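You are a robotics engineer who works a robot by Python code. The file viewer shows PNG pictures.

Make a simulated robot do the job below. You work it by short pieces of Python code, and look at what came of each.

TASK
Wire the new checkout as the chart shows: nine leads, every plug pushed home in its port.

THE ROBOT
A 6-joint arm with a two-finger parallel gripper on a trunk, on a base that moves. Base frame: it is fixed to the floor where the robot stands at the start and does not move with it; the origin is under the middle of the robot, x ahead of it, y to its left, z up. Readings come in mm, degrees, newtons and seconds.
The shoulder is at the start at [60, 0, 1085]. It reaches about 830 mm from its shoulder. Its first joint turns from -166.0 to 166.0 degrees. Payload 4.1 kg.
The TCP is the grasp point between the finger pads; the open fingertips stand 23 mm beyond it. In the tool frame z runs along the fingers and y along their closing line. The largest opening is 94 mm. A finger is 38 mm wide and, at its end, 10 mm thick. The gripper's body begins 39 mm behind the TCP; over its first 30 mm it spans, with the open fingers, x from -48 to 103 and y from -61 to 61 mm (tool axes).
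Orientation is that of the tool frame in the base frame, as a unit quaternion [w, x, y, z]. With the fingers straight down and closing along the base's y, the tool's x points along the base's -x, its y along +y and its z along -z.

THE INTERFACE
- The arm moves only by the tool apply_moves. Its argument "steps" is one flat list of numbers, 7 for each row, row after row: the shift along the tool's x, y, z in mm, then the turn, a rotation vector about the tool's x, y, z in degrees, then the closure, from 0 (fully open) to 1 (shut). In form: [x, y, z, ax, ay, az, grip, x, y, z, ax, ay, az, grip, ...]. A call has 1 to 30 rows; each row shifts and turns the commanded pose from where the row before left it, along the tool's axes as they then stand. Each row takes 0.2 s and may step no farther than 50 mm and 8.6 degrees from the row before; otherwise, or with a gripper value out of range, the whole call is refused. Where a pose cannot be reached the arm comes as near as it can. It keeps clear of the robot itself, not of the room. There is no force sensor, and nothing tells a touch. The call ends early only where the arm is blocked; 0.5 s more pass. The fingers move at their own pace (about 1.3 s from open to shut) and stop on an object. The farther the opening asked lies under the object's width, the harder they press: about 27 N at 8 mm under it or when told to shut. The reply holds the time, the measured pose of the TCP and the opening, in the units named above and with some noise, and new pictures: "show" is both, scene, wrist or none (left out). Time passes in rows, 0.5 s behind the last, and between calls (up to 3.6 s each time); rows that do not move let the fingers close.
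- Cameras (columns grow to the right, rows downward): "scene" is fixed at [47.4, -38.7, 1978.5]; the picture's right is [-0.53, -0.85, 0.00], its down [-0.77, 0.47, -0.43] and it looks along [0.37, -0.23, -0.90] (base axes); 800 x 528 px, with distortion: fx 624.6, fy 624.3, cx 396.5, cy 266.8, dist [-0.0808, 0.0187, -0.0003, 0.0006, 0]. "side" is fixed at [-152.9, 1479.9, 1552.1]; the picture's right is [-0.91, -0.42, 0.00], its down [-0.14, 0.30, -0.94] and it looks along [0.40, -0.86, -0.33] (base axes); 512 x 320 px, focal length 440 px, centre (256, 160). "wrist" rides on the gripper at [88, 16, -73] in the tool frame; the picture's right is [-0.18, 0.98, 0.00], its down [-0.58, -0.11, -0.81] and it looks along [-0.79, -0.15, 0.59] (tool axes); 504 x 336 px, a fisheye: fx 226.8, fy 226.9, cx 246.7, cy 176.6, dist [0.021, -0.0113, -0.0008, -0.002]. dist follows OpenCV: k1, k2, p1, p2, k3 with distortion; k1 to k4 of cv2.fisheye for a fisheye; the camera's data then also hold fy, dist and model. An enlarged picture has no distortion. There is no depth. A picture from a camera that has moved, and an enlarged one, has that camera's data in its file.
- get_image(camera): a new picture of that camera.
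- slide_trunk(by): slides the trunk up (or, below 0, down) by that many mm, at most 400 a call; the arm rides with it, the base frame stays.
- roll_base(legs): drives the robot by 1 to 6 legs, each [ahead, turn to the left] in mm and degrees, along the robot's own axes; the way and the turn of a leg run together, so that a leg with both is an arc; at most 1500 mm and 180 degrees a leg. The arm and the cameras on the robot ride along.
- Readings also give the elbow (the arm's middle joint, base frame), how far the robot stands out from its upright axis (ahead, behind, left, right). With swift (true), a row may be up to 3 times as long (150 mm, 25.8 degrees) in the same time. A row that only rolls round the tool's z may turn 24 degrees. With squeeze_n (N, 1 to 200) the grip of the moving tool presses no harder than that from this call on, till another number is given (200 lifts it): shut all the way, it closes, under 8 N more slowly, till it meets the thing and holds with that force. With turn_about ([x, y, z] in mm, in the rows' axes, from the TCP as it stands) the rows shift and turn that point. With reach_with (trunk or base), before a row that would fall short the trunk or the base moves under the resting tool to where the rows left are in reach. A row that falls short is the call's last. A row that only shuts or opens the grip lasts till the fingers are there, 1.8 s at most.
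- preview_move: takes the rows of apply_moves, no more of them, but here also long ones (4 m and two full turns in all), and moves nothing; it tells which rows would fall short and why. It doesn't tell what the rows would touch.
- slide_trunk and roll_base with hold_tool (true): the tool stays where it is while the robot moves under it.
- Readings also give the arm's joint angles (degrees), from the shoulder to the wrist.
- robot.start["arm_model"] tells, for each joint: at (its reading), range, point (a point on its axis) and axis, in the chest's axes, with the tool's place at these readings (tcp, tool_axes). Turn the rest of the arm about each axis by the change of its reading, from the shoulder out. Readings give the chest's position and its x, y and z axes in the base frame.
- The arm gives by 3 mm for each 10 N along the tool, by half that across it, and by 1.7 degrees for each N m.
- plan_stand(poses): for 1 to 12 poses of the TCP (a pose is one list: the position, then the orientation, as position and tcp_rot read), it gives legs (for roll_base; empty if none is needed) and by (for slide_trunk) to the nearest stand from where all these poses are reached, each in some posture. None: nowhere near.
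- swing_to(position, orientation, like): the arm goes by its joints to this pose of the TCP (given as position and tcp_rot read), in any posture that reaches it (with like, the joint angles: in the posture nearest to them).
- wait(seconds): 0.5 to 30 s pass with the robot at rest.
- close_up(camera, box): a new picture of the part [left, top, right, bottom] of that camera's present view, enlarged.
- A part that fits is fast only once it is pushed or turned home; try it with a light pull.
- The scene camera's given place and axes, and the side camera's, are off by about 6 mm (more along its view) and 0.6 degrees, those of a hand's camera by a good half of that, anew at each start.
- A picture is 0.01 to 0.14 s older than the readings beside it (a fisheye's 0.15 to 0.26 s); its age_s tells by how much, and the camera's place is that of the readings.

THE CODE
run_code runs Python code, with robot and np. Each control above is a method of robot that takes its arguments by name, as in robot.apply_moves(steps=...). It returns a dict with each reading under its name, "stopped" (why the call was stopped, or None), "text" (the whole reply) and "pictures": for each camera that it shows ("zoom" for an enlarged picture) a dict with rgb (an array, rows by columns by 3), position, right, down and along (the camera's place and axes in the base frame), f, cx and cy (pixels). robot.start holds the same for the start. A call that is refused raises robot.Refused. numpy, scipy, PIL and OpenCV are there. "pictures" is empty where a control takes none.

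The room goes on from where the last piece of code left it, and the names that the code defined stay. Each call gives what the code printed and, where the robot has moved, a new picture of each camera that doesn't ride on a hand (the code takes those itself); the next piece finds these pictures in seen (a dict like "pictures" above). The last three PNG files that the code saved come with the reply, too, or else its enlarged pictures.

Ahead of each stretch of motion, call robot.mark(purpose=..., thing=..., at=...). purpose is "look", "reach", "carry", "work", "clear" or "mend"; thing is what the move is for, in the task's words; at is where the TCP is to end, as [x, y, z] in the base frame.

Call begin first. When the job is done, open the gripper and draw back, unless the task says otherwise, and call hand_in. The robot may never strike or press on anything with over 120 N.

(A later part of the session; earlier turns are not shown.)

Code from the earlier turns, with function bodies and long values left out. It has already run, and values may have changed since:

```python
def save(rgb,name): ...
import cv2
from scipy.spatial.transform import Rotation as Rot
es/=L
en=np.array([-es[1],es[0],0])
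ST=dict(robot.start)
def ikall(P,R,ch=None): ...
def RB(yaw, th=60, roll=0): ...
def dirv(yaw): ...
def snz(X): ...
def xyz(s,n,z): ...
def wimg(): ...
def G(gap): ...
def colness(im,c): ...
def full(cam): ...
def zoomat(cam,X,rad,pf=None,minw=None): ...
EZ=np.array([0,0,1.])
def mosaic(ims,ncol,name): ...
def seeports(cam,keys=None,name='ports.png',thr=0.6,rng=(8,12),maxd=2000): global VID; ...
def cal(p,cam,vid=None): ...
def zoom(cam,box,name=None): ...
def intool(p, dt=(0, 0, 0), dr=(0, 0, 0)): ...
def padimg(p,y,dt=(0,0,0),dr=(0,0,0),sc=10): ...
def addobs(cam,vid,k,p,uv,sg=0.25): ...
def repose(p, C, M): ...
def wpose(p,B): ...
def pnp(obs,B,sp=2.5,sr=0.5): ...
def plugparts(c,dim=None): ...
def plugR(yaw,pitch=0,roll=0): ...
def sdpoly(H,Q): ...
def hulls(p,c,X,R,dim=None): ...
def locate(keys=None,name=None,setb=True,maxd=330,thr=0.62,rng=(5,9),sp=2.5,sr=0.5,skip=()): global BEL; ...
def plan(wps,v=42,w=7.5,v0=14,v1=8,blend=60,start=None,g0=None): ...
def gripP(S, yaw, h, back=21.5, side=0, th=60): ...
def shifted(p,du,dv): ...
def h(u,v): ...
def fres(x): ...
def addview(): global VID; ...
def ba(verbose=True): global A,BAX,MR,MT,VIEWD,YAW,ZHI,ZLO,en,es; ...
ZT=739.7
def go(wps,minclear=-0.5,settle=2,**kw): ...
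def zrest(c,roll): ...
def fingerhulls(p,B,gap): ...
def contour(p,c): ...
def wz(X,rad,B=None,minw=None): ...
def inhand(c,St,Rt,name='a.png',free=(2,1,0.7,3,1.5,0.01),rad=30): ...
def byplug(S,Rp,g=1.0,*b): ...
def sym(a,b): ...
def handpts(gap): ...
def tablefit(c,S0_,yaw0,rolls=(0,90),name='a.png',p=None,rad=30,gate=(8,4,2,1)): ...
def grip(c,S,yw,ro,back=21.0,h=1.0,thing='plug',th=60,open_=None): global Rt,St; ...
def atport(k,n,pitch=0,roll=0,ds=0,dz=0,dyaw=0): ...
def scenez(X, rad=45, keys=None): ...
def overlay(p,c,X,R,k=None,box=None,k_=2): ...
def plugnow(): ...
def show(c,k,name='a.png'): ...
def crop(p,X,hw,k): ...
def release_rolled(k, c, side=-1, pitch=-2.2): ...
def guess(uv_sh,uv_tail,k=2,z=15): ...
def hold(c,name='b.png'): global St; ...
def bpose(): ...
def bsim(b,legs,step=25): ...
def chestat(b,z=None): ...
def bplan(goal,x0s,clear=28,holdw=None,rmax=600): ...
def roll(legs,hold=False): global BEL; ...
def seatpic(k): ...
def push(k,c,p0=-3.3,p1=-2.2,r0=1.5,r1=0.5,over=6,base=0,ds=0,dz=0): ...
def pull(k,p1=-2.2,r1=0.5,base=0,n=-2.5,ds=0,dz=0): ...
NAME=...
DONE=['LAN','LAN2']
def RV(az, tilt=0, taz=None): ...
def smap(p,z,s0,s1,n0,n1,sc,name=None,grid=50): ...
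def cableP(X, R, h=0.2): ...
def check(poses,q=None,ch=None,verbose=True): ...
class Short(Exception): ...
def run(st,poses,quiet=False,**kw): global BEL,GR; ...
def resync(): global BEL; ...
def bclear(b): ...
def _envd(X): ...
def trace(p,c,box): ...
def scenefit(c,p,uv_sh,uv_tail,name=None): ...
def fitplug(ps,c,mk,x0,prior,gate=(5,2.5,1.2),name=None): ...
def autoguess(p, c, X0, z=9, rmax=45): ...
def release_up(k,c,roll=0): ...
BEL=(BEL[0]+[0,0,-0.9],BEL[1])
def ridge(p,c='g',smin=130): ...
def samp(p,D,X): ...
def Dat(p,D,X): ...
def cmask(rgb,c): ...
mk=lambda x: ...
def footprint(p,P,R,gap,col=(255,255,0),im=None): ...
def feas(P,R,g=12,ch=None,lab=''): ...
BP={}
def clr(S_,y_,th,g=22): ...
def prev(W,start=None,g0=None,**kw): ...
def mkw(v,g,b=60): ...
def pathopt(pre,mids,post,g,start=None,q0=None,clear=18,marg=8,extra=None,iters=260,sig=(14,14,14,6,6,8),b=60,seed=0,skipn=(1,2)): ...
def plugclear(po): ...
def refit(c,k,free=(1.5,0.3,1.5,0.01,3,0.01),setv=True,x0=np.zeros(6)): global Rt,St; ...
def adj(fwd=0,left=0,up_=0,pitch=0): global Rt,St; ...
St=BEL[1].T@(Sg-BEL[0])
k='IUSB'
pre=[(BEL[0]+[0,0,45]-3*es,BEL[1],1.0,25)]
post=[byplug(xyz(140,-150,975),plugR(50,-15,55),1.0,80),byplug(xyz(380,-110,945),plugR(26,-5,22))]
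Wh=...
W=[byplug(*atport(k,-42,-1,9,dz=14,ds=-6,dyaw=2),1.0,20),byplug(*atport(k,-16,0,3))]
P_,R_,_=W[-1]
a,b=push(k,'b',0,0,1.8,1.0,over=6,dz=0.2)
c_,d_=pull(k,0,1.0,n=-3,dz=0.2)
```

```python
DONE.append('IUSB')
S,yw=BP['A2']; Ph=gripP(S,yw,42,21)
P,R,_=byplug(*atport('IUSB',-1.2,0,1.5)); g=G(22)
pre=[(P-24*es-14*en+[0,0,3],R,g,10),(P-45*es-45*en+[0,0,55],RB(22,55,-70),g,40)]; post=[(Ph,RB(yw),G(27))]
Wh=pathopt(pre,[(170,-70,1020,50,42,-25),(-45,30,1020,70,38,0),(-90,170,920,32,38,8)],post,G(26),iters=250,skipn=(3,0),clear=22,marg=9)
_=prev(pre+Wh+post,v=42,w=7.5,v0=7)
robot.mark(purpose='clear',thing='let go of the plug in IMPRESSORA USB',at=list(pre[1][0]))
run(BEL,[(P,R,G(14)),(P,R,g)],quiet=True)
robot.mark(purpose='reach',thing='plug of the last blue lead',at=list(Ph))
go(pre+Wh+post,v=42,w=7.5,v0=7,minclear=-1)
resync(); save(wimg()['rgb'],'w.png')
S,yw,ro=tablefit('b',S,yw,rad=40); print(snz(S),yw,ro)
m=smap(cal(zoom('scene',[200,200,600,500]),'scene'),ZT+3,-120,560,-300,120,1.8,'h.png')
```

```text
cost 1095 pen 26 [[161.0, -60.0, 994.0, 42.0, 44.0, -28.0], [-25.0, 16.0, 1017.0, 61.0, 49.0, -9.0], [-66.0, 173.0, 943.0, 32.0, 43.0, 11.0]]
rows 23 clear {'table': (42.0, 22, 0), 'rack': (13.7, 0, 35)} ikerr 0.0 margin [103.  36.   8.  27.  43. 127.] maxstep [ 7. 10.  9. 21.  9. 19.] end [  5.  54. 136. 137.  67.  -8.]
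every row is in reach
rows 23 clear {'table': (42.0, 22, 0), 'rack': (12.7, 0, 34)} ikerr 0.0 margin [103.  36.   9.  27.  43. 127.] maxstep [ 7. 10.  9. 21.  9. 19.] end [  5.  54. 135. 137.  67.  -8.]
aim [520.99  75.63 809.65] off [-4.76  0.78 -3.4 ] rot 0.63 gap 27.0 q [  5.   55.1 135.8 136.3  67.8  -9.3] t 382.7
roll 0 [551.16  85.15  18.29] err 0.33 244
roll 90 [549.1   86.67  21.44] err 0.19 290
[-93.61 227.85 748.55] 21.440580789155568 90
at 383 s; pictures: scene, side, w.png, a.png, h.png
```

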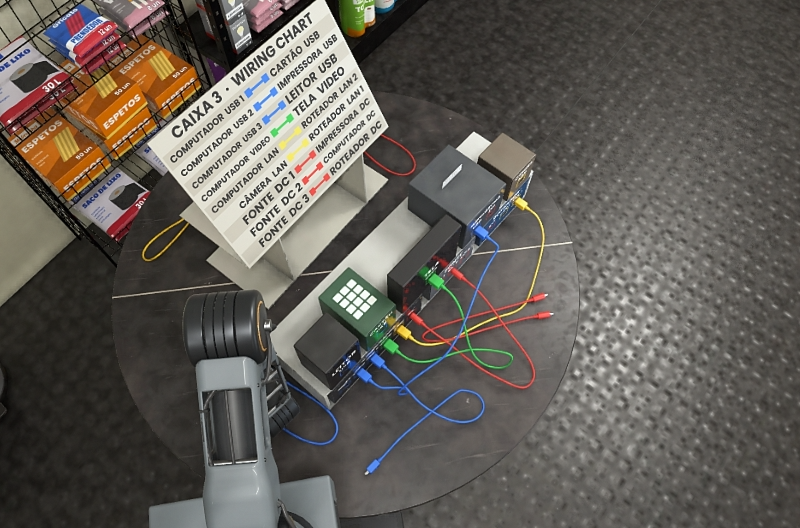

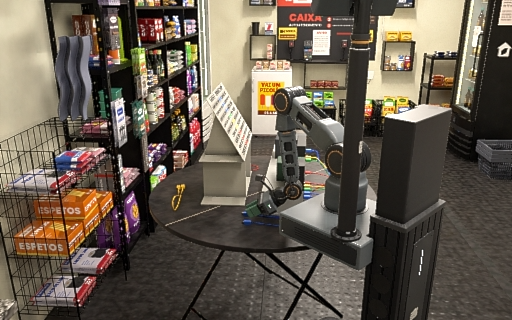

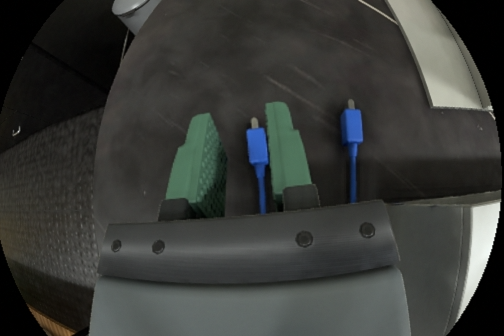

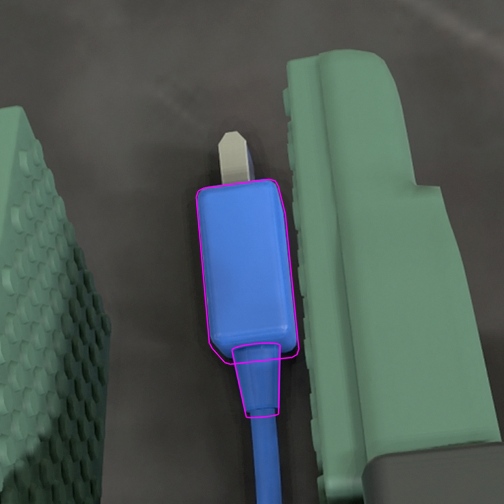

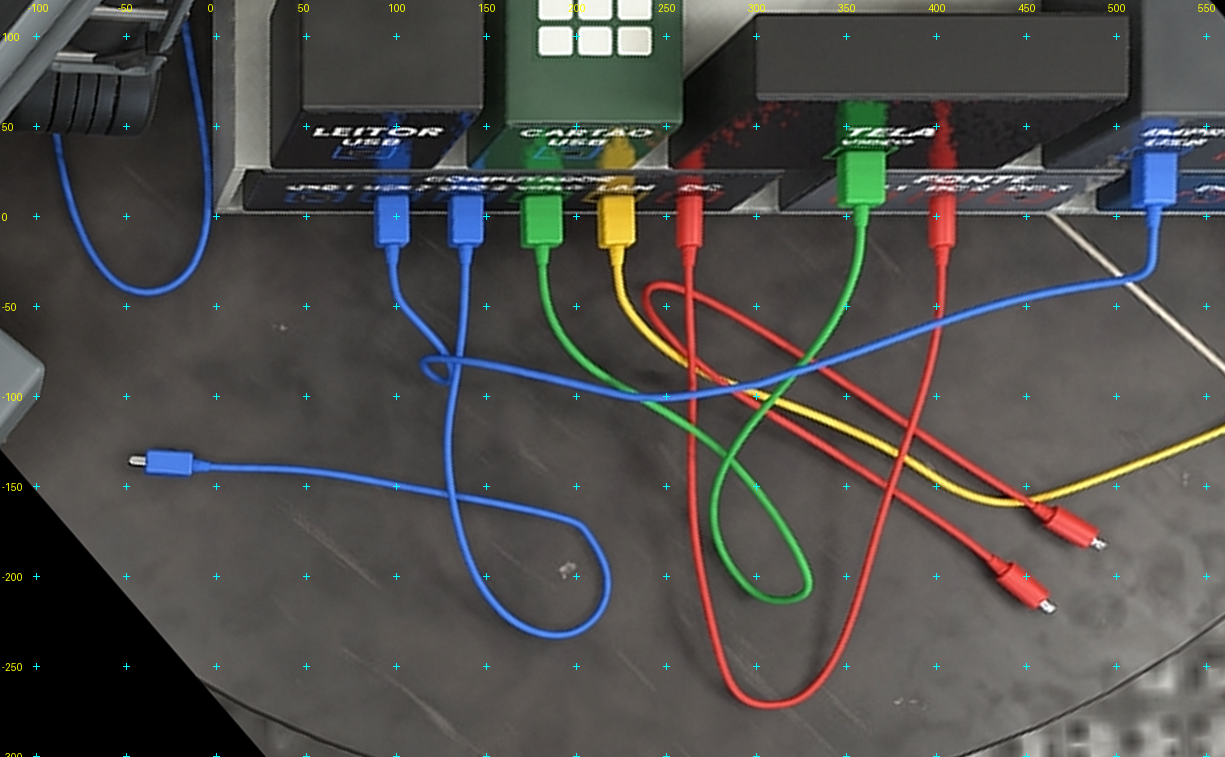

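```python
grip('b',S,yw,90,back=21,h=0.8,thing='plug of the last blue lead',open_=23)
hold('b'); St[1]=0; print(St)
k='USB1'
pre=[(BEL[0]+[0,0,50],BEL[1],1.0,25)]
post=[byplug(*atport(k,-32,-4,10,dz=12,ds=6,dyaw=8),1.0,15),byplug(*atport(k,-15,-3.5,2))]
Wh=pathopt(pre,[(-66,173,943,32,43,8),(-36,0,1005,75,44,-10),(45,-80,860,45,50,-55)],post,1.0,iters=300,skipn=(2,2),clear=20,marg=9,extra=plugclear)
_=prev(pre+Wh+post,v=30,w=7,v0=7,v1=4)
```

```text
rows 5 clear {'table': (0.8, 4, 0), 'rack': (34.8, 4, 56)} ikerr 0.0 margin [159.  55.  13.  26.  45. 162.] maxstep [0. 2. 1. 0. 0. 0.] end [  5.  63. 130. 138.  70. -10.]
aim [519.86  75.19 768.45] off [ 1.15 -0.03  0.59] rot 0.53 gap 22.8 q [  4.6  62.8 130.3 137.7  69.3  -9.7] t 384.0
aim [519.86  75.19 768.45] off [ 1.   -0.16  0.7 ] rot 0.56 gap 12.0 q [  4.9  62.8 130.2 137.   69.1  -9.7] t 385.2
in hand: fwd,left,up,yaw,pitch,roll [-0.94 -0.5  -0.13 -0.   -0.    0.  ] err 0.23 208 shoulder [ 30.47  -0.5  -20.04]
[-2.12  0.   36.41]
cost 1005 pen 63 [[-81.0, 184.0, 946.0, 39.0, 52.0, 12.0], [-54.0, -8.0, 1006.0, 77.0, 50.0, -15.0], [76.0, -90.0, 871.0, 53.0, 41.0, -51.0]]
rows 27 clear {'table': (7.0, 26, 18), 'rack': (15.4, 26, 35), 'self': (6.0, 23, 52)} ikerr 0.0 margin [92. 42.  9. 26. 23. 58.] maxstep [ 6.  7.  3. 14.  6. 12.] end [  68.   76.  129.  104.   92. -114.]
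every row is in reach
at 385 s; pictures: scene, side, b.png
```

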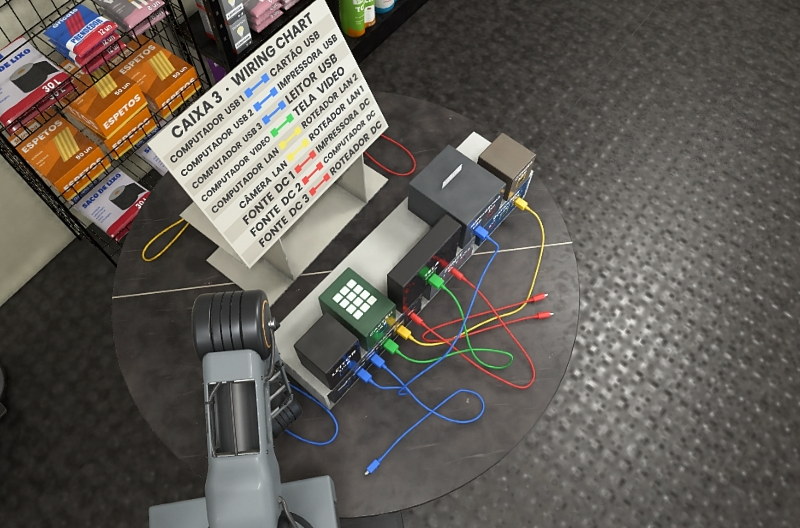

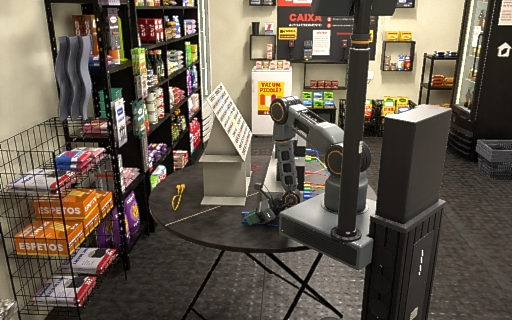

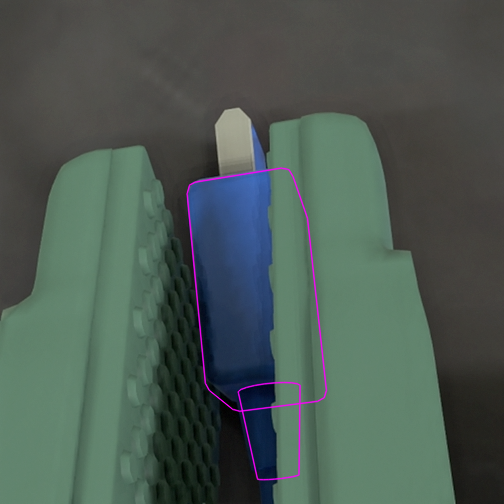

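```python
adj(0.3,0,-0.7,0)
robot.mark(purpose='carry',thing='blue plug to COMPUTADOR USB1',at=list(post[-1][0]))
go(pre+Wh+post,v=30,w=7,v0=7,v1=4)
locate(skip=DONE+['DC1'],rng=(9,14)); locate(skip=DONE+['DC1'],name='b.png'); show('b',k); save(wimg()['rgb'],'w.png')
```

```text
rows 27 clear {'table': (7.0, 26, 18), 'rack': (15.4, 26, 35), 'self': (6.0, 23, 52)} ikerr 0.0 margin [92. 42.  9. 26. 23. 58.] maxstep [ 6.  7.  3. 14.  6. 12.] end [  68.   76.  129.  104.   92. -114.]
aim [ 326.5  -113.34  791.87] off [ 1.82 -2.25  2.96] rot 1.91 gap 12.0 q [  67.8   74.1  129.8  104.3   90.1 -113.8] t 391.2
locate 2 shift s,n,z [2.71 1.82 1.5 ] rot [-0.8   1.01  0.08] res 0.05 0.05 sd [0.48 0.62 0.43]
locate 3 shift s,n,z [-1.3  -0.66  0.91] rot [0.53 0.69 0.21] res 0.04 0.04 sd [0.26 0.26 0.19]
shoulder from port s,n,z [  1.94 -13.51   1.67] scene reg [[0.3, 1.4]]
at 391 s; pictures: scene, side, b.png, a.png, w.png
```

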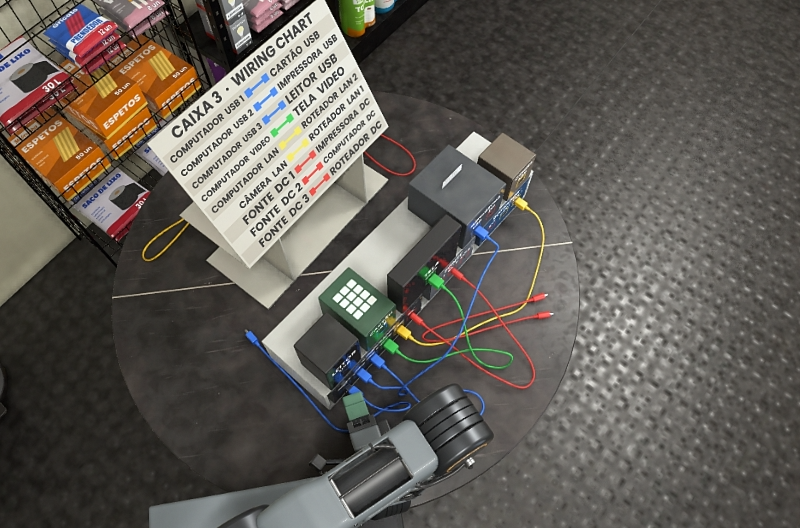

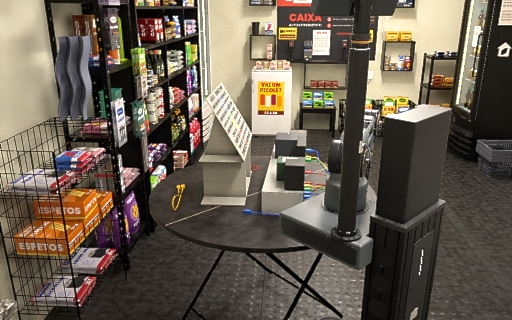

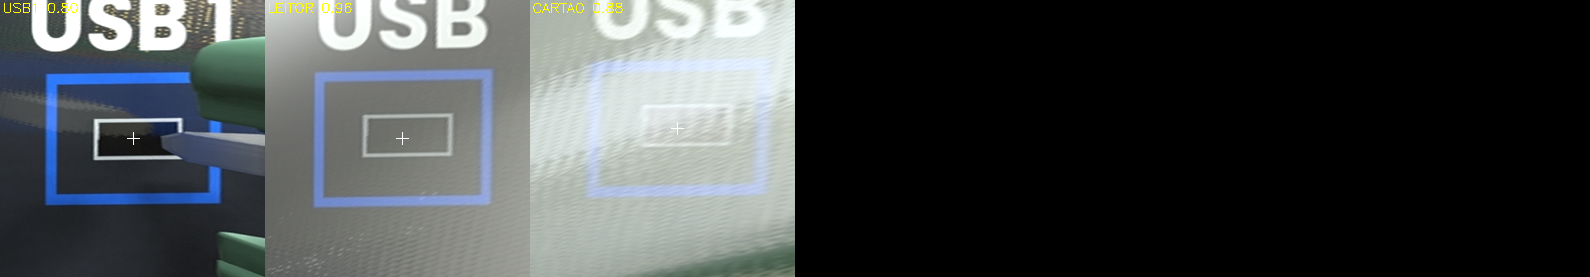

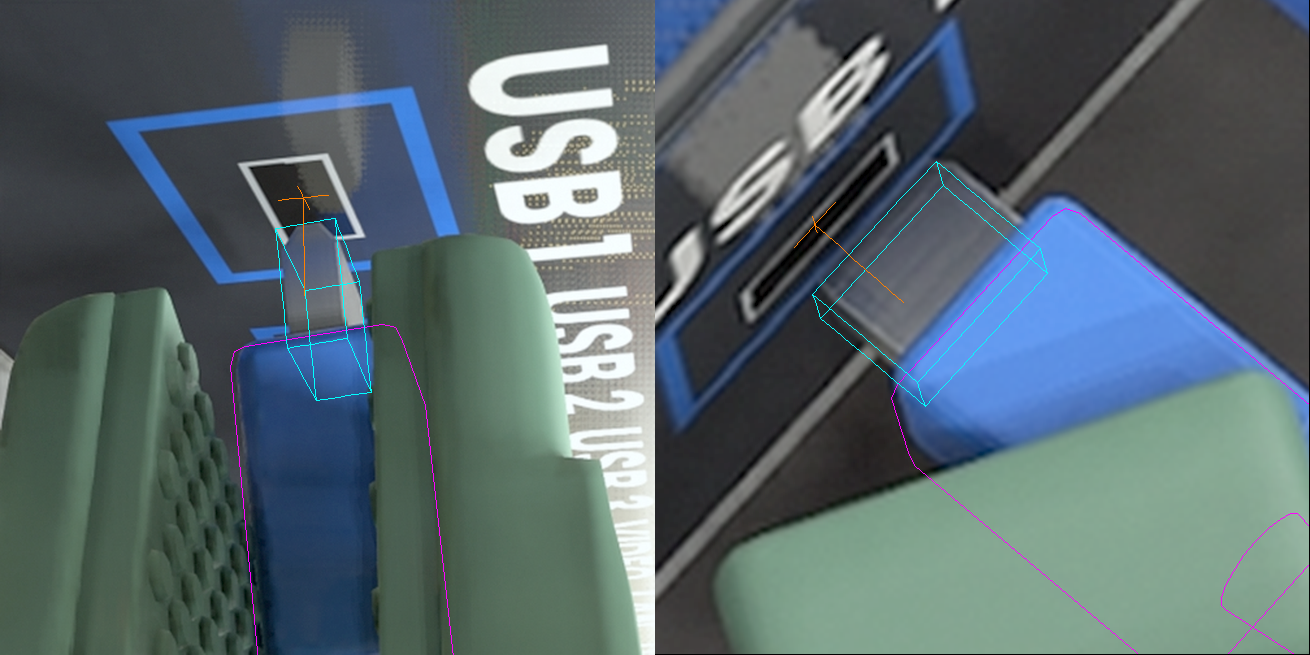

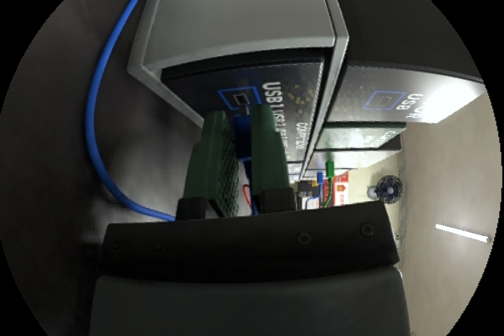

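```python
X,R_=plugnow(); print('actual plug yaw,pitch,roll',Rot.from_matrix(R_).as_euler('ZYX',degrees=True))
BELa=BEL; BEL=(post[-1][0]+1.2*es+1.2*en+[0,0,0.3],post[-1][1])
w=byplug(*atport(k,-13.5,-6.0,3.4,dz=0.3,dyaw=0.5))
robot.mark(purpose='mend',thing='take the hand off the waiting blue plug',at=list(w[0]))
go([w],v=4,w=1.5,v0=3,v1=2,settle=2)
locate(skip=DONE+['DC1'],rng=(9,14),sr=1); locate(skip=DONE+['DC1'],sr=1)
X,R_=plugnow(); print('actual plug yaw,pitch,roll',Rot.from_matrix(R_).as_euler('ZYX',degrees=True)); show('b',k)
```

```text
actual plug yaw,pitch,roll [18.18  5.19  2.27]
rows 3 clear {'table': (8.9, 0, 18), 'rack': (13.8, 2, 35), 'self': (21.6, 2, 56)} ikerr 0.0 margin [96. 43. 16. 59. 24. 58.] maxstep [0. 1. 1. 0. 1. 0.] end [  68.   74.  131.  105.   89. -114.]
aim [ 327.57 -112.61  794.27] off [0.36 0.16 2.14] rot 0.34 gap 12.0 q [  67.8   73.3  131.   104.9   89.2 -113.5] t 392.3
locate 3 shift s,n,z [-1.42  0.93  1.36] rot [ 0.09 -0.09 -0.17] res 0.01 0.01 sd [0.26 0.26 0.2 ]
locate 3 shift s,n,z [-0.11 -0.   -0.06] rot [-0.01 -0.03 -0.02] res 0.0 0.0 sd [0.26 0.26 0.2 ]
actual plug yaw,pitch,roll [18.18  5.86  3.44]
shoulder from port s,n,z [ -1.38 -12.6    2.17] scene reg [[0.3, 1.5]]
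at 392 s; pictures: scene, side, a.png
```

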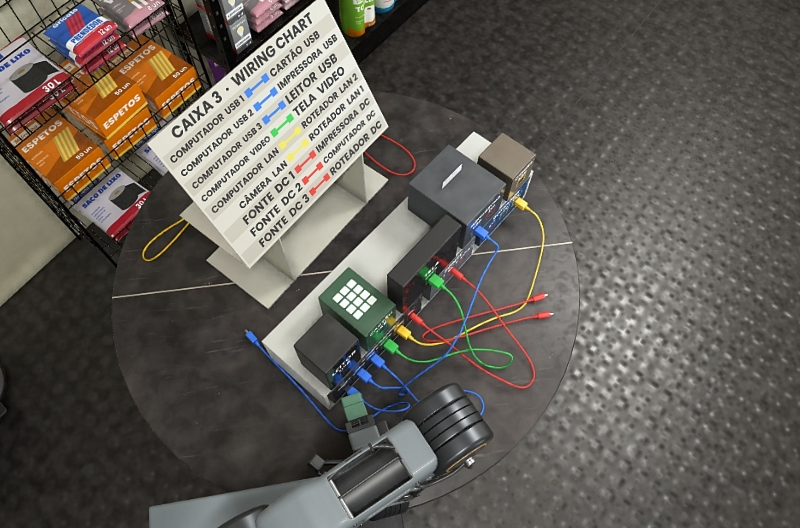

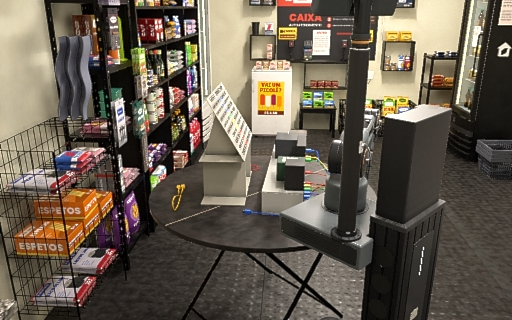

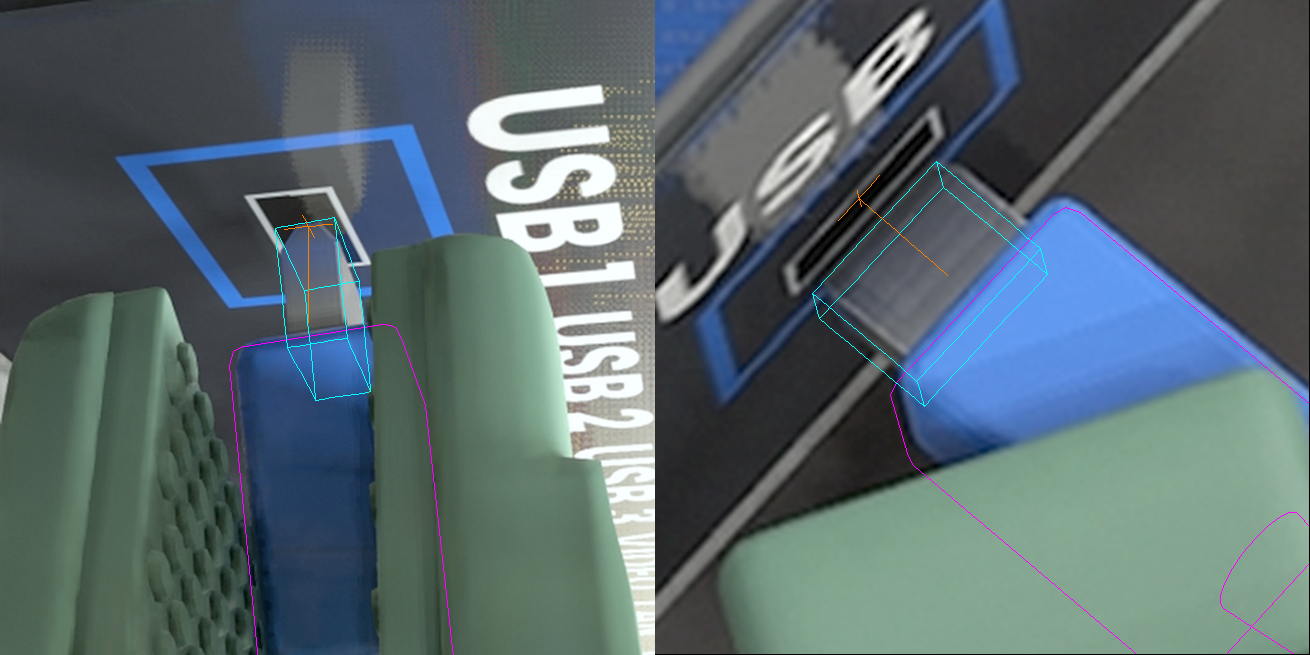

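```python
x_,_=refit('b',k); adj(-0.3); show('b',k,'b.png'); print(RB(0)@St)
assert abs(x_[2]+0.7)<0.6
b_=9.5
W=[byplug(*atport(k,-11.6,-5.7,3.1,dz=0.3,dyaw=0.8),1.0,0.3),byplug(*atport(k,-4,-5.2,2.6,dz=0.1,dyaw=0.8),1.0,1),byplug(*atport(k,0,-3.8,1.6,dyaw=0.8),1.0,1),byplug(*atport(k,6,-3.0,1.2,dyaw=0.8))]
robot.mark(purpose='work',thing='push the plug home in '+NAME[k],at=list(W[-1][0])); e0=np.array(ST['position'])-BEL[0]
go(W,v=2.6,w=1,v0=2,v1=2,minclear=-8)
lag=np.array(ST['position'])-BEL[0]-e0; print('lag s,n,z',lag@es,lag@en,lag[2])
X,R_=plugnow(); a=seatpic(k); b=wz(X+R_@[-10,0,0],20)['rgb']; mosaic([a,np.clip(255*(b/255.)**0.75,0,255).astype(np.uint8)],2,'a.png')
```

```text
refit fwd,left,up,yaw,pitch,roll [ 0.75 -0.41 -0.53 -0.    1.34  0.  ] err 0.16 412
shoulder from port s,n,z [ -0.83 -12.12   2.51] scene reg [[0.3, 1.4]]
[ 31.22  -0.41 -21.27]
rows 9 clear {'table': (5.2, 8, 18), 'rack': (-5.0, 8, 35), 'self': (13.6, 8, 56)} ikerr 0.0 margin [97. 41. 16. 55. 19. 56.] maxstep [1. 1. 1. 1. 1. 0.] end [  63.   77.  129.  109.   96. -116.]
aim [ 345.47 -105.69  790.92] off [-5.96 -2.5   0.76] rot 0.75 gap 12.0 q [  63.9   77.1  129.4  108.3   95.6 -115.5] t 394.6
lag s,n,z -0.692407310678762 -7.012017267455716 -0.5627414211543282
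at 395 s; pictures: scene, side, b.png, a.png
```

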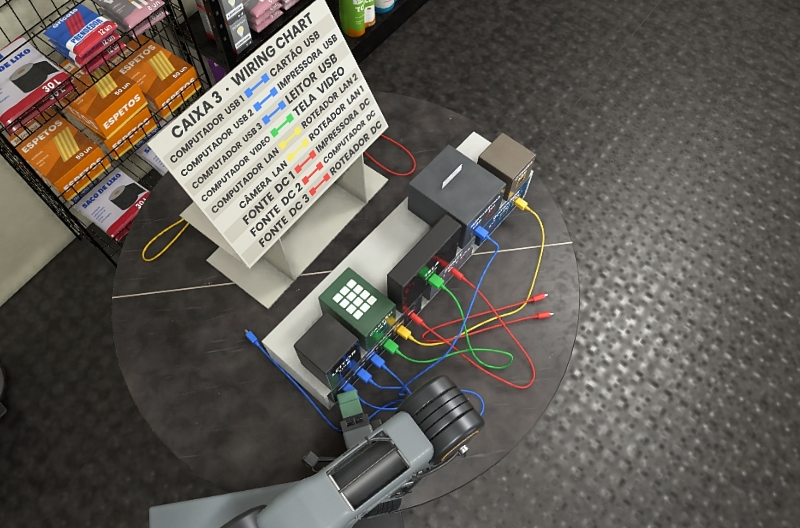

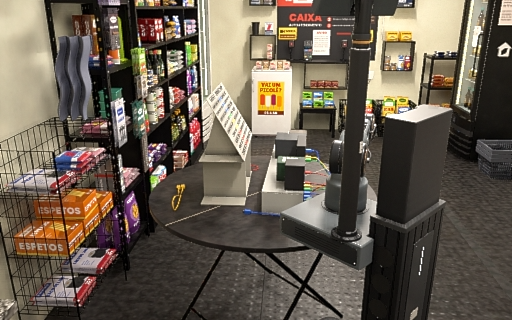

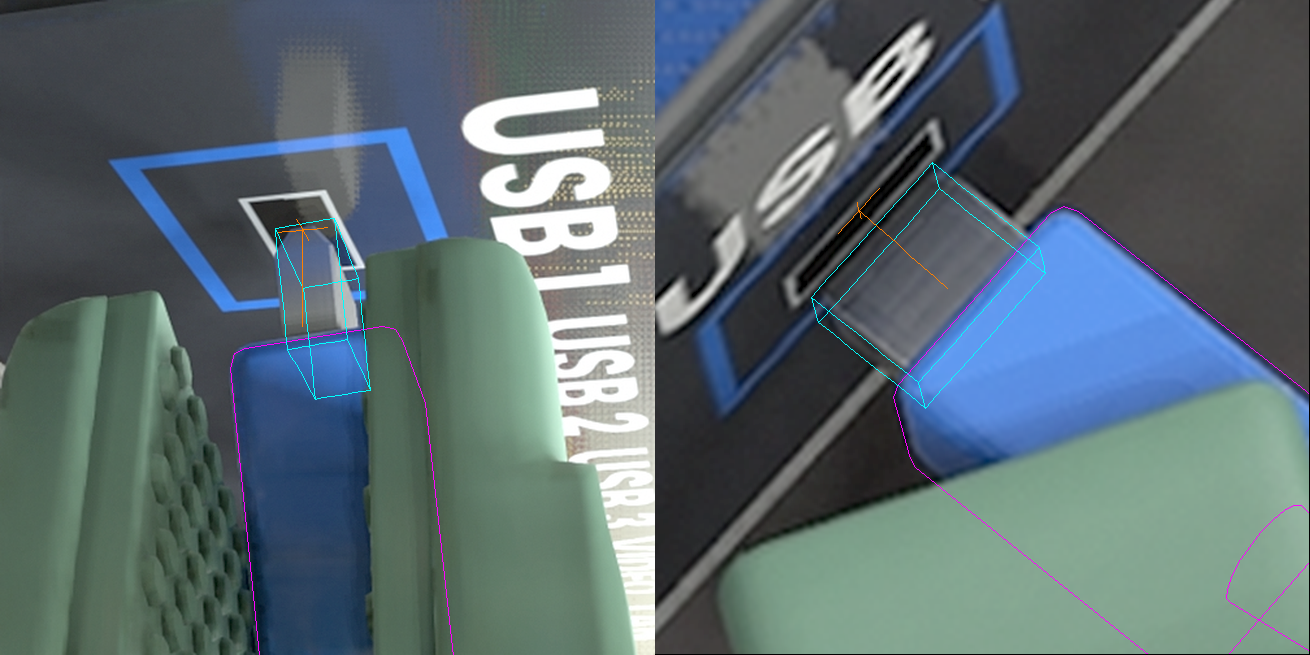

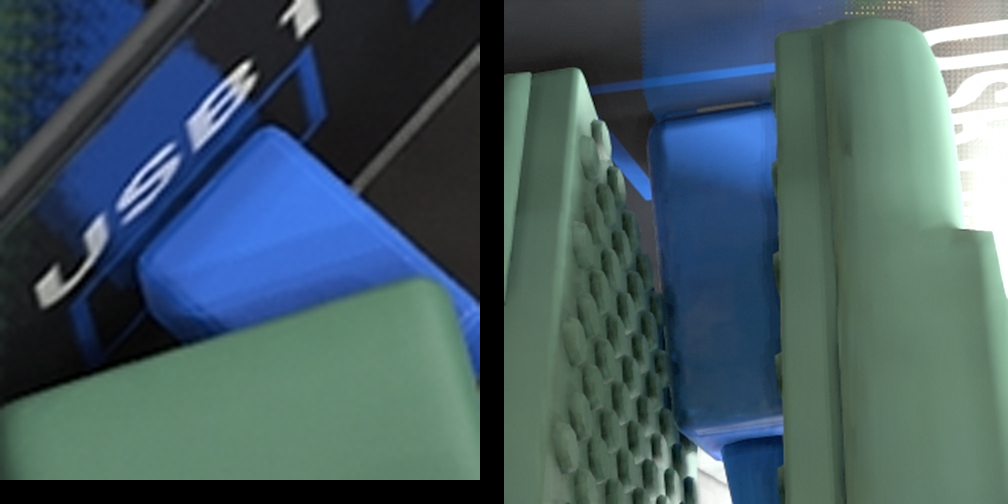

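```python
w=byplug(*atport(k,-3.2,-3.0,1.2,dyaw=0.8)); robot.mark(purpose='work',thing='light pull on the plug in '+NAME[k],at=list(w[0])); r0=np.array(ST['position'])
go([w],v=3,v0=3,v1=1.5,minclear=-9); print('came back by',(r0-np.array(ST['position']))@en)
X,R_=plugnow(); c_=seatpic(k); d_=wz(X+R_@[-1,0,0],20)['rgb']; mosaic([c_,np.clip(255*(d_/255.)**0.75,0,255).astype(np.uint8)],2,'a.png')
pb=cal(zoom('scene',[225,315,405,445]),'scene'); m=smap(pb,ZT+9,-100,120,-80,280,2.6,'g.png')
pz=cal(zoomat('scene',xyz(-12,215,750),40,cal(full('scene'),'scene'),minw=88),'scene')
S,yw,ro=tablefit('b',xyz(-10,235,750),14,p=pz,gate=(8,5,3,1.5),name='b.png'); print(snz(S),yw,ro)
```

```text
rows 4 clear {'table': (5.2, 0, 18), 'rack': (-2.3, 0, 35), 'self': (15.0, 0, 56)} ikerr 0.0 margin [99. 41. 18. 55. 20. 57.] maxstep [1. 0. 0. 1. 0. 0.] end [  65.   77.  129.  107.   94. -115.]
aim [ 336.71 -108.51  790.92] off [ 2.68 -0.34  2.12] rot 0.59 gap 12.0 q [  65.    76.4  129.2  106.5   93.9 -115.1] t 395.9
came back by -0.5097376867686902
roll 0 [575.78   8.58  29.76] err 0.60 40
roll 90 [579.78  14.48  34.71] err 0.55 35
[-15.49 234.91 748.55] 34.70604512855168 90
at 396 s; pictures: scene, side, a.png, g.png, b.png
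```

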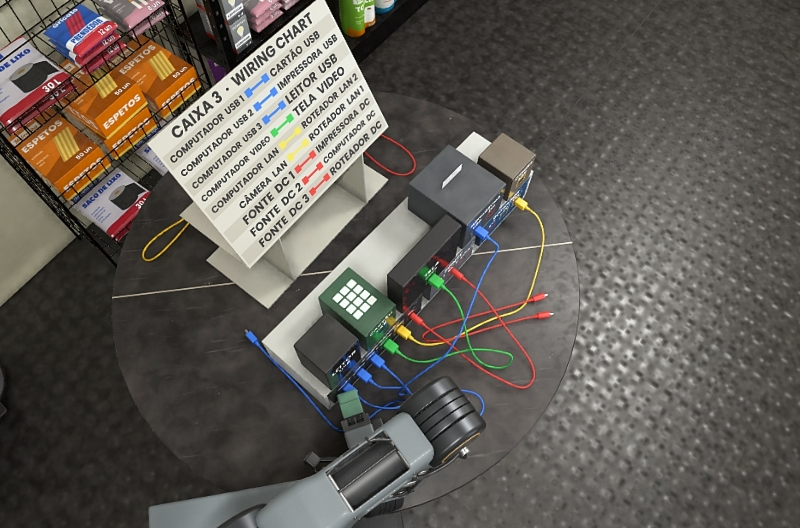

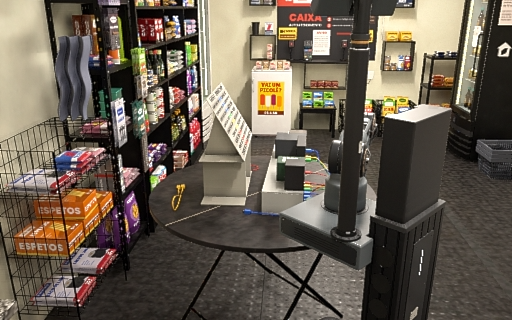

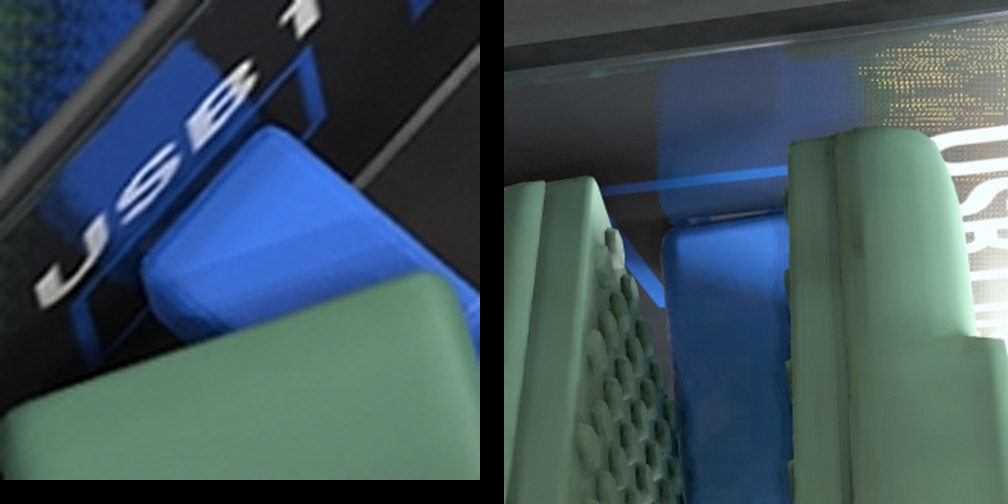

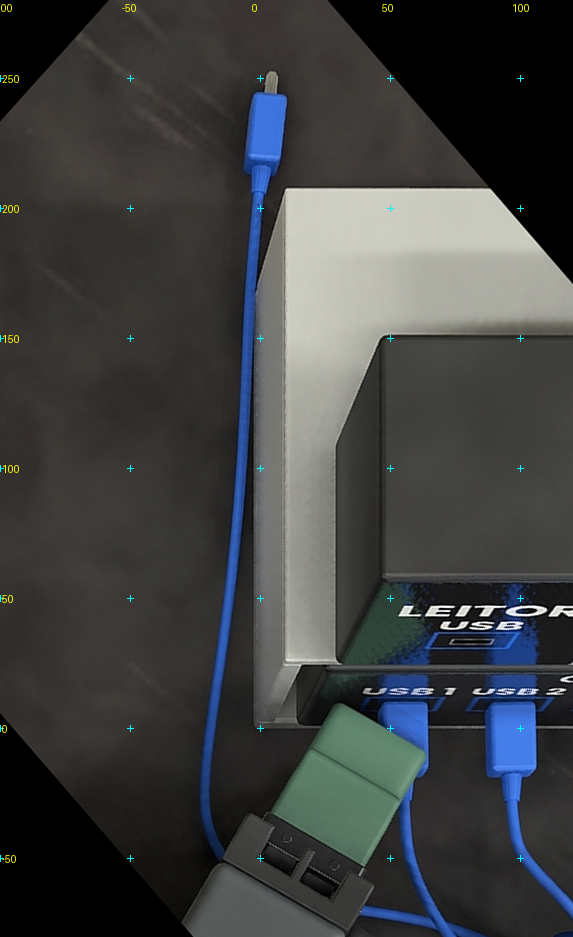

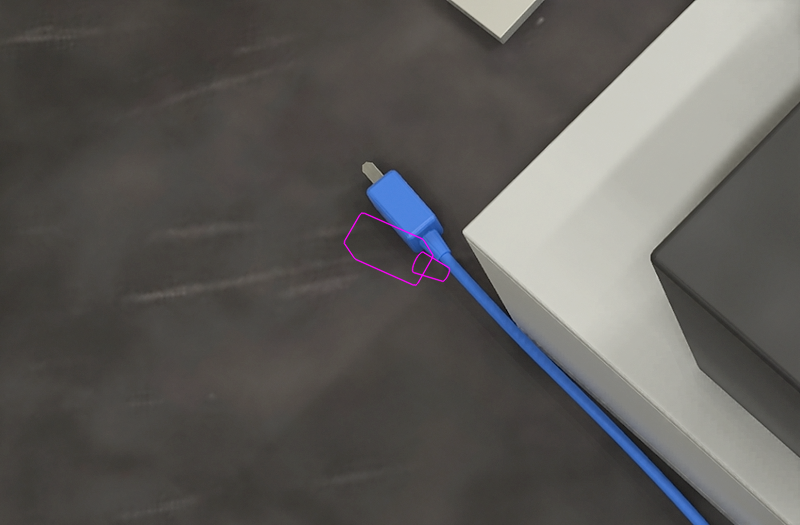

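```python
DONE.append('USB1')
S,yw,ro=tablefit('b',xyz(3,241,750),13,p=pz,rolls=(90,),gate=(5,3,1.5),name=None); print(snz(S),yw)
def slidepath(S,yw,S1,y1,g=16.5,th0=-4):
    return [(gripP(S,yw,1.6,30,th=th0),RB(yw,th0),G(g)),
            (gripP(S+(S1-S)*0.45,yw+(y1-yw)*0.6,1.6,28,th=12),RB(yw+(y1-yw)*0.6,12),G(g),25),
            (gripP(S+(S1-S)*0.9,y1+2,1.6,24,th=36),RB(y1+2,36),G(g),30),
            (gripP(S1,y1,1.3,21.5),RB(y1),G(g+1.5))]
S1=xyz(-100,236,S[2]); y1=26
Ws=slidepath(S,yw,S1,y1); Ph=Ws[0][0]+[0,0,45]
q0=[q for q,m in ikall(Ph,Ws[0][1]) if q[4]>0 and m>0][0]
st,poses=plan([Ws[0][:3]+(1,)]+Ws[1:],v=12,w=4.5,start=(Ph,Ws[0][1])); qs,*_=check(poses,q=q0); print(np.round(qs[::2]))
P,R,_=byplug(*atport('USB1',-1.2,-3,1.2,dyaw=0.8))
pre=[(P-20*es-6*en+[0,0,6],R,G(22),8)]; post=[(Ph-25*es+[0,0,50],Ws[0][1],G(26),30),(Ph,Ws[0][1],G(26))]
Wh=pathopt(pre,[(40,-75,850,45,46,-45),(-45,-5,1000,72,35,0),(-50,160,965,28,8,0)],post,G(26),iters=300,skipn=(1,1),clear=18,marg=9)
_=prev(pre+Wh+post,v=36,w=7.5,v0=7)
```

```text
roll 90 [591.23  -1.41  11.87] err 0.22 127
[  3.15 240.93 748.55] 11.869087787079685
rows 19 clear {'table': (-0.5, 3, 35), 'rack': (1.6, 5, 50), 'chart': (6.5, 2, 56)} ikerr 0.0 margin [159.  55.  18.  30.  47.  17.] maxstep [ 1.  2.  4. 36.  6. 37.] end [  5.  63. 129. 133.  68. -10.]
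[[ -4.  51. 100.  -4.  32. 155.]
 [ -4.  55.  98.  -4.  30. 155.]
 [ -5.  54. 103.   2.  22. 148.]
 [ -5.  51. 111.  26.  12. 120.]
 [ -5.  50. 117.  94.  11.  49.]
 [ -3.  50. 122. 123.  21.  16.]
 [ -2.  51. 126. 131.  32.   4.]
 [  0.  54. 128. 134.  45.  -3.]
 [  3.  58. 129. 134.  57.  -7.]
 [  5.  63. 129. 133.  68. -10.]]
cost 1003 pen 39 [[66.0, -76.0, 857.0, 48.0, 41.0, -37.0], [-33.0, -38.0, 989.0, 67.0, 37.0, -3.0], [-35.0, 182.0, 955.0, 27.0, 14.0, 15.0]]
rows 25 clear {'table': (9.2, 0, 18), 'rack': (6.5, 0, 35), 'chart': (7.9, 24, 56), 'self': (9.1, 1, 56)} ikerr 0.0 margin [95. 41.  9. 60. 21. 16.] maxstep [ 8.  7.  5. 10.  7. 15.] end [ -4.  50. 100.  -3.  33. 155.]
every row is in reach
at 396 s; pictures: scene, side
```

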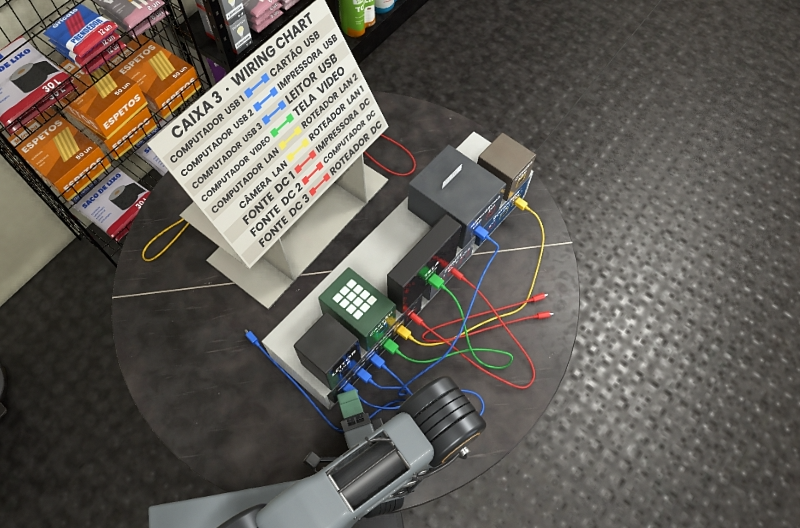

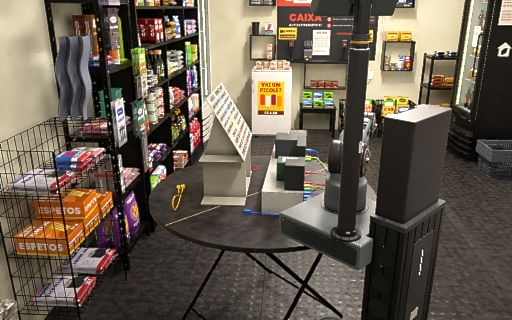

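```python
def tipP(Xc,R,h,g):
    # TCP that puts the middle of the fingertip edge over Xc, lowest corner h above the table
    c=np.array([(x,y,23) for x in(-19,19) for y in(-g/2-10,g/2+10)])@R.T
    P=np.r_[Xc[:2],0]-R@[0,0,23]; P[2]=ZT+h-c[:,2].min(); return P
def wpt(S_,y_,th,rl,mid,g,h=1.3,*b):
    R=RB(y_,th,rl); return (tipP(S_-mid*dirv(y_),R,h,g),R,G(g),*b)
Ws=[wpt(S,yw+1,-4,-5,8,17),wpt(S+(S1-S)*0.35+[0,0,0],20,-2,-3,9,17,1.3,15),wpt(S+(S1-S)*0.75,33,14,0,10,17,1.3,25),wpt(S1,35,36,0,10.5,17,1.3,30),wpt(S1,y1,60,0,12,18.5)]
Ph=Ws[0][0]+[0,0,45]
q0=[q for q,m in ikall(Ph,Ws[0][1]) if q[4]>0 and m>0][0]
st,poses=plan([Ws[0][:3]+(1,)]+Ws[1:],v=12,w=4,start=(Ph,Ws[0][1])); qs,*_=check(poses,q=q0); print(np.round(qs[::2]))
post=[(Ph-25*es+[0,0,50],Ws[0][1],G(26),30),(Ph,Ws[0][1],G(26))]
Wh=pathopt(pre,[(66,-76,857,48,41,-37),(-33,-38,989,67,37,-3),(-35,182,955,27,14,5)],post,G(26),iters=120,skipn=(1,1),clear=18,marg=9)
_=prev(pre+Wh+post,v=36,w=7.5,v0=7)
```

```text
rows 24 clear {'table': (0.5, 19, 1), 'rack': (12.7, 4, 50), 'chart': (23.7, 2, 56)} ikerr 0.0 margin [155.  55.  18.  31.  47.   7.] maxstep [ 1.  2.  3. 26.  5. 28.] end [  5.  63. 129. 133.  68. -10.]
[[ -7.  50. 101. -13.  30. 164.]
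 [ -7.  54. 100. -13.  28. 165.]
 [ -8.  55. 102. -12.  25. 162.]
 [ -9.  53. 106.  -7.  20. 154.]
 [ -8.  51. 111.  11.  13. 131.]
 [ -7.  50. 116.  52.  10.  85.]
 [ -6.  49. 120.  97.  14.  36.]
 [ -4.  50. 123. 116.  23.  14.]
 [ -1.  51. 126. 123.  33.   4.]
 [  1.  54. 128. 128.  43.  -2.]
 [  3.  57. 129. 131.  53.  -6.]
 [  4.  61. 129. 132.  63.  -9.]]
cost 1046 pen 75 [[63.0, -73.0, 851.0, 47.0, 41.0, -39.0], [-29.0, -38.0, 998.0, 70.0, 35.0, -3.0], [-30.0, 198.0, 958.0, 25.0, 10.0, 9.0]]
rows 26 clear {'table': (9.0, 0, 18), 'rack': (6.4, 0, 35), 'chart': (20.0, 25, 48), 'self': (8.6, 1, 56)} ikerr 0.0 margin [95. 41.  9. 59. 21.  8.] maxstep [ 8.  7.  5. 10.  7. 15.] end [ -7.  49. 102. -12.  31. 164.]
every row is in reach
at 396 s; pictures: scene, side
```

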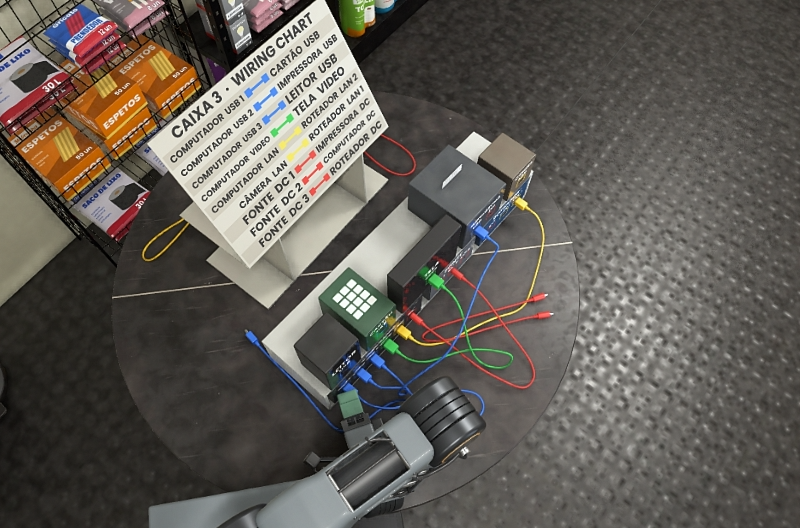

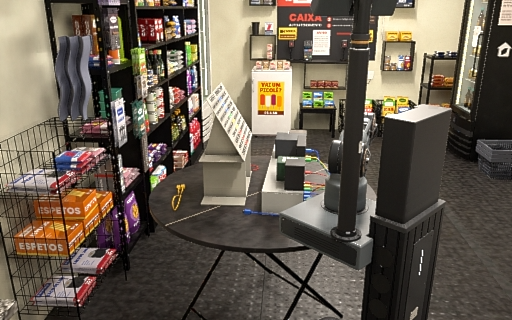

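```python
Rr=Rot.from_rotvec([0,0,np.radians(10)]).as_matrix()@Rot.from_rotvec(en*np.radians(8)).as_matrix()@R
pre=[(P-21*es-7*en+[0,0,5],Rot.from_rotvec([0,0,np.radians(3)]).as_matrix()@R,G(22),5),(P-14*es-20*en+[0,0,36],Rr,G(22),15)]
Wh=pathopt(pre,[(55,-73,868,47,41,-39),(-29,-38,998,70,35,-3),(-30,198,958,25,10,9)],post,G(26),iters=150,skipn=(2,1),clear=18,marg=8)
_=prev(pre+Wh+post,v=36,w=7.5,v0=7)
```

```text
cost 1072 pen 81 [[79.0, -75.0, 859.0, 47.0, 36.0, -38.0], [-29.0, -38.0, 990.0, 72.0, 30.0, -4.0], [-38.0, 197.0, 934.0, 30.0, 2.0, 10.0]]
rows 26 clear {'table': (8.3, 0, 18), 'rack': (7.1, 0, 35), 'chart': (20.0, 25, 48), 'self': (-4.5, 2, 52)} ikerr 0.0 margin [92. 41.  8. 62. 22.  8.] maxstep [ 9.  7.  6. 11.  6. 15.] end [ -7.  49. 102. -12.  31. 164.]
would fall short: row 2, 3, 24 (row 2: the arm would meet the robot's body; short by 5.0 mm and 2.0 degrees; another posture of the arm reaches the last pose; with reach_with the robot looks for a place from which the rows are in reach)
at 396 s; pictures: scene, side
```

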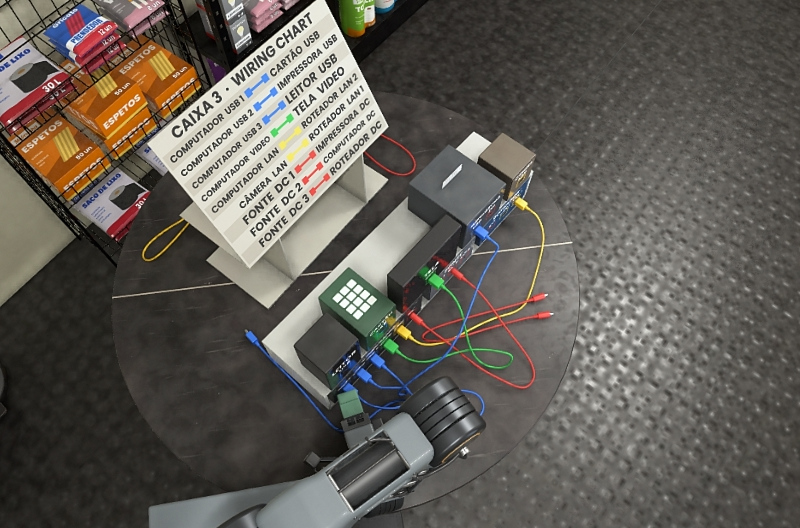

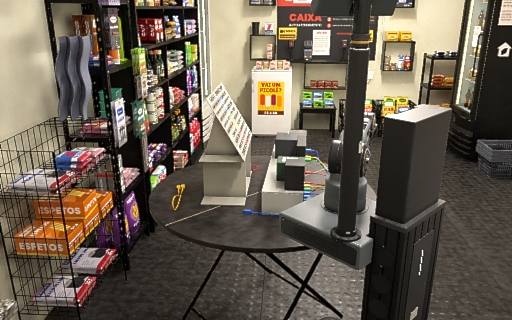

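```python
def exitw(k,n,rad,roll_,g,b,pitch=-3,dyaw=0):
    P_,R_,_=byplug(*atport(k,n,pitch,roll_,dyaw=dyaw)); return (P_+rad*(R_@RB(0).T@EZ),R_,G(g),b)
pre=[exitw('USB1',-4,13,10,23,5,dyaw=0.8),exitw('USB1',-14,34,38,24,15,pitch=-6)]
post=[(Ph-22*es+[0,0,55],RB(yw+6,-3,-3),G(26),35),(Ph,Ws[0][1],G(26))]
Wh=pathopt(pre,[(45,-70,885,42,41,-28),(-29,-38,998,68,35,-3),(-40,180,958,28,10,5)],post,G(26),iters=200,skipn=(2,1),clear=18,marg=8)
qs,*_=prev(pre+Wh+post,v=36,w=7,v0=7); print(np.round(qs[-7:]))
```

```text
cost 1319 pen 308 [[65.0, -90.0, 859.0, 46.0, 39.0, -46.0], [0.0, -28.0, 1040.0, 68.0, 31.0, -16.0], [-54.0, 188.0, 927.0, 38.0, 7.0, 12.0]]
rows 27 clear {'table': (7.4, 0, 12), 'rack': (4.0, 1, 35), 'chart': (20.0, 26, 48), 'self': (0.4, 2, 56)} ikerr 0.0 margin [94. 42.  3. 53. 22.  8.] maxstep [ 9.  9.  5. 12.  9. 14.] end [ -7.  49. 102. -12.  31. 164.]
every row is in reach
[[ -1.  27. 118.  16.  41. 113.]
 [ -4.  31. 114.  11.  38. 125.]
 [ -6.  34. 112.   4.  36. 137.]
 [ -7.  38. 108.  -4.  35. 150.]
 [ -7.  43. 105.  -9.  33. 159.]
 [ -7.  47. 103. -11.  32. 162.]
 [ -7.  49. 102. -12.  31. 164.]]
at 396 s; pictures: scene, side
```

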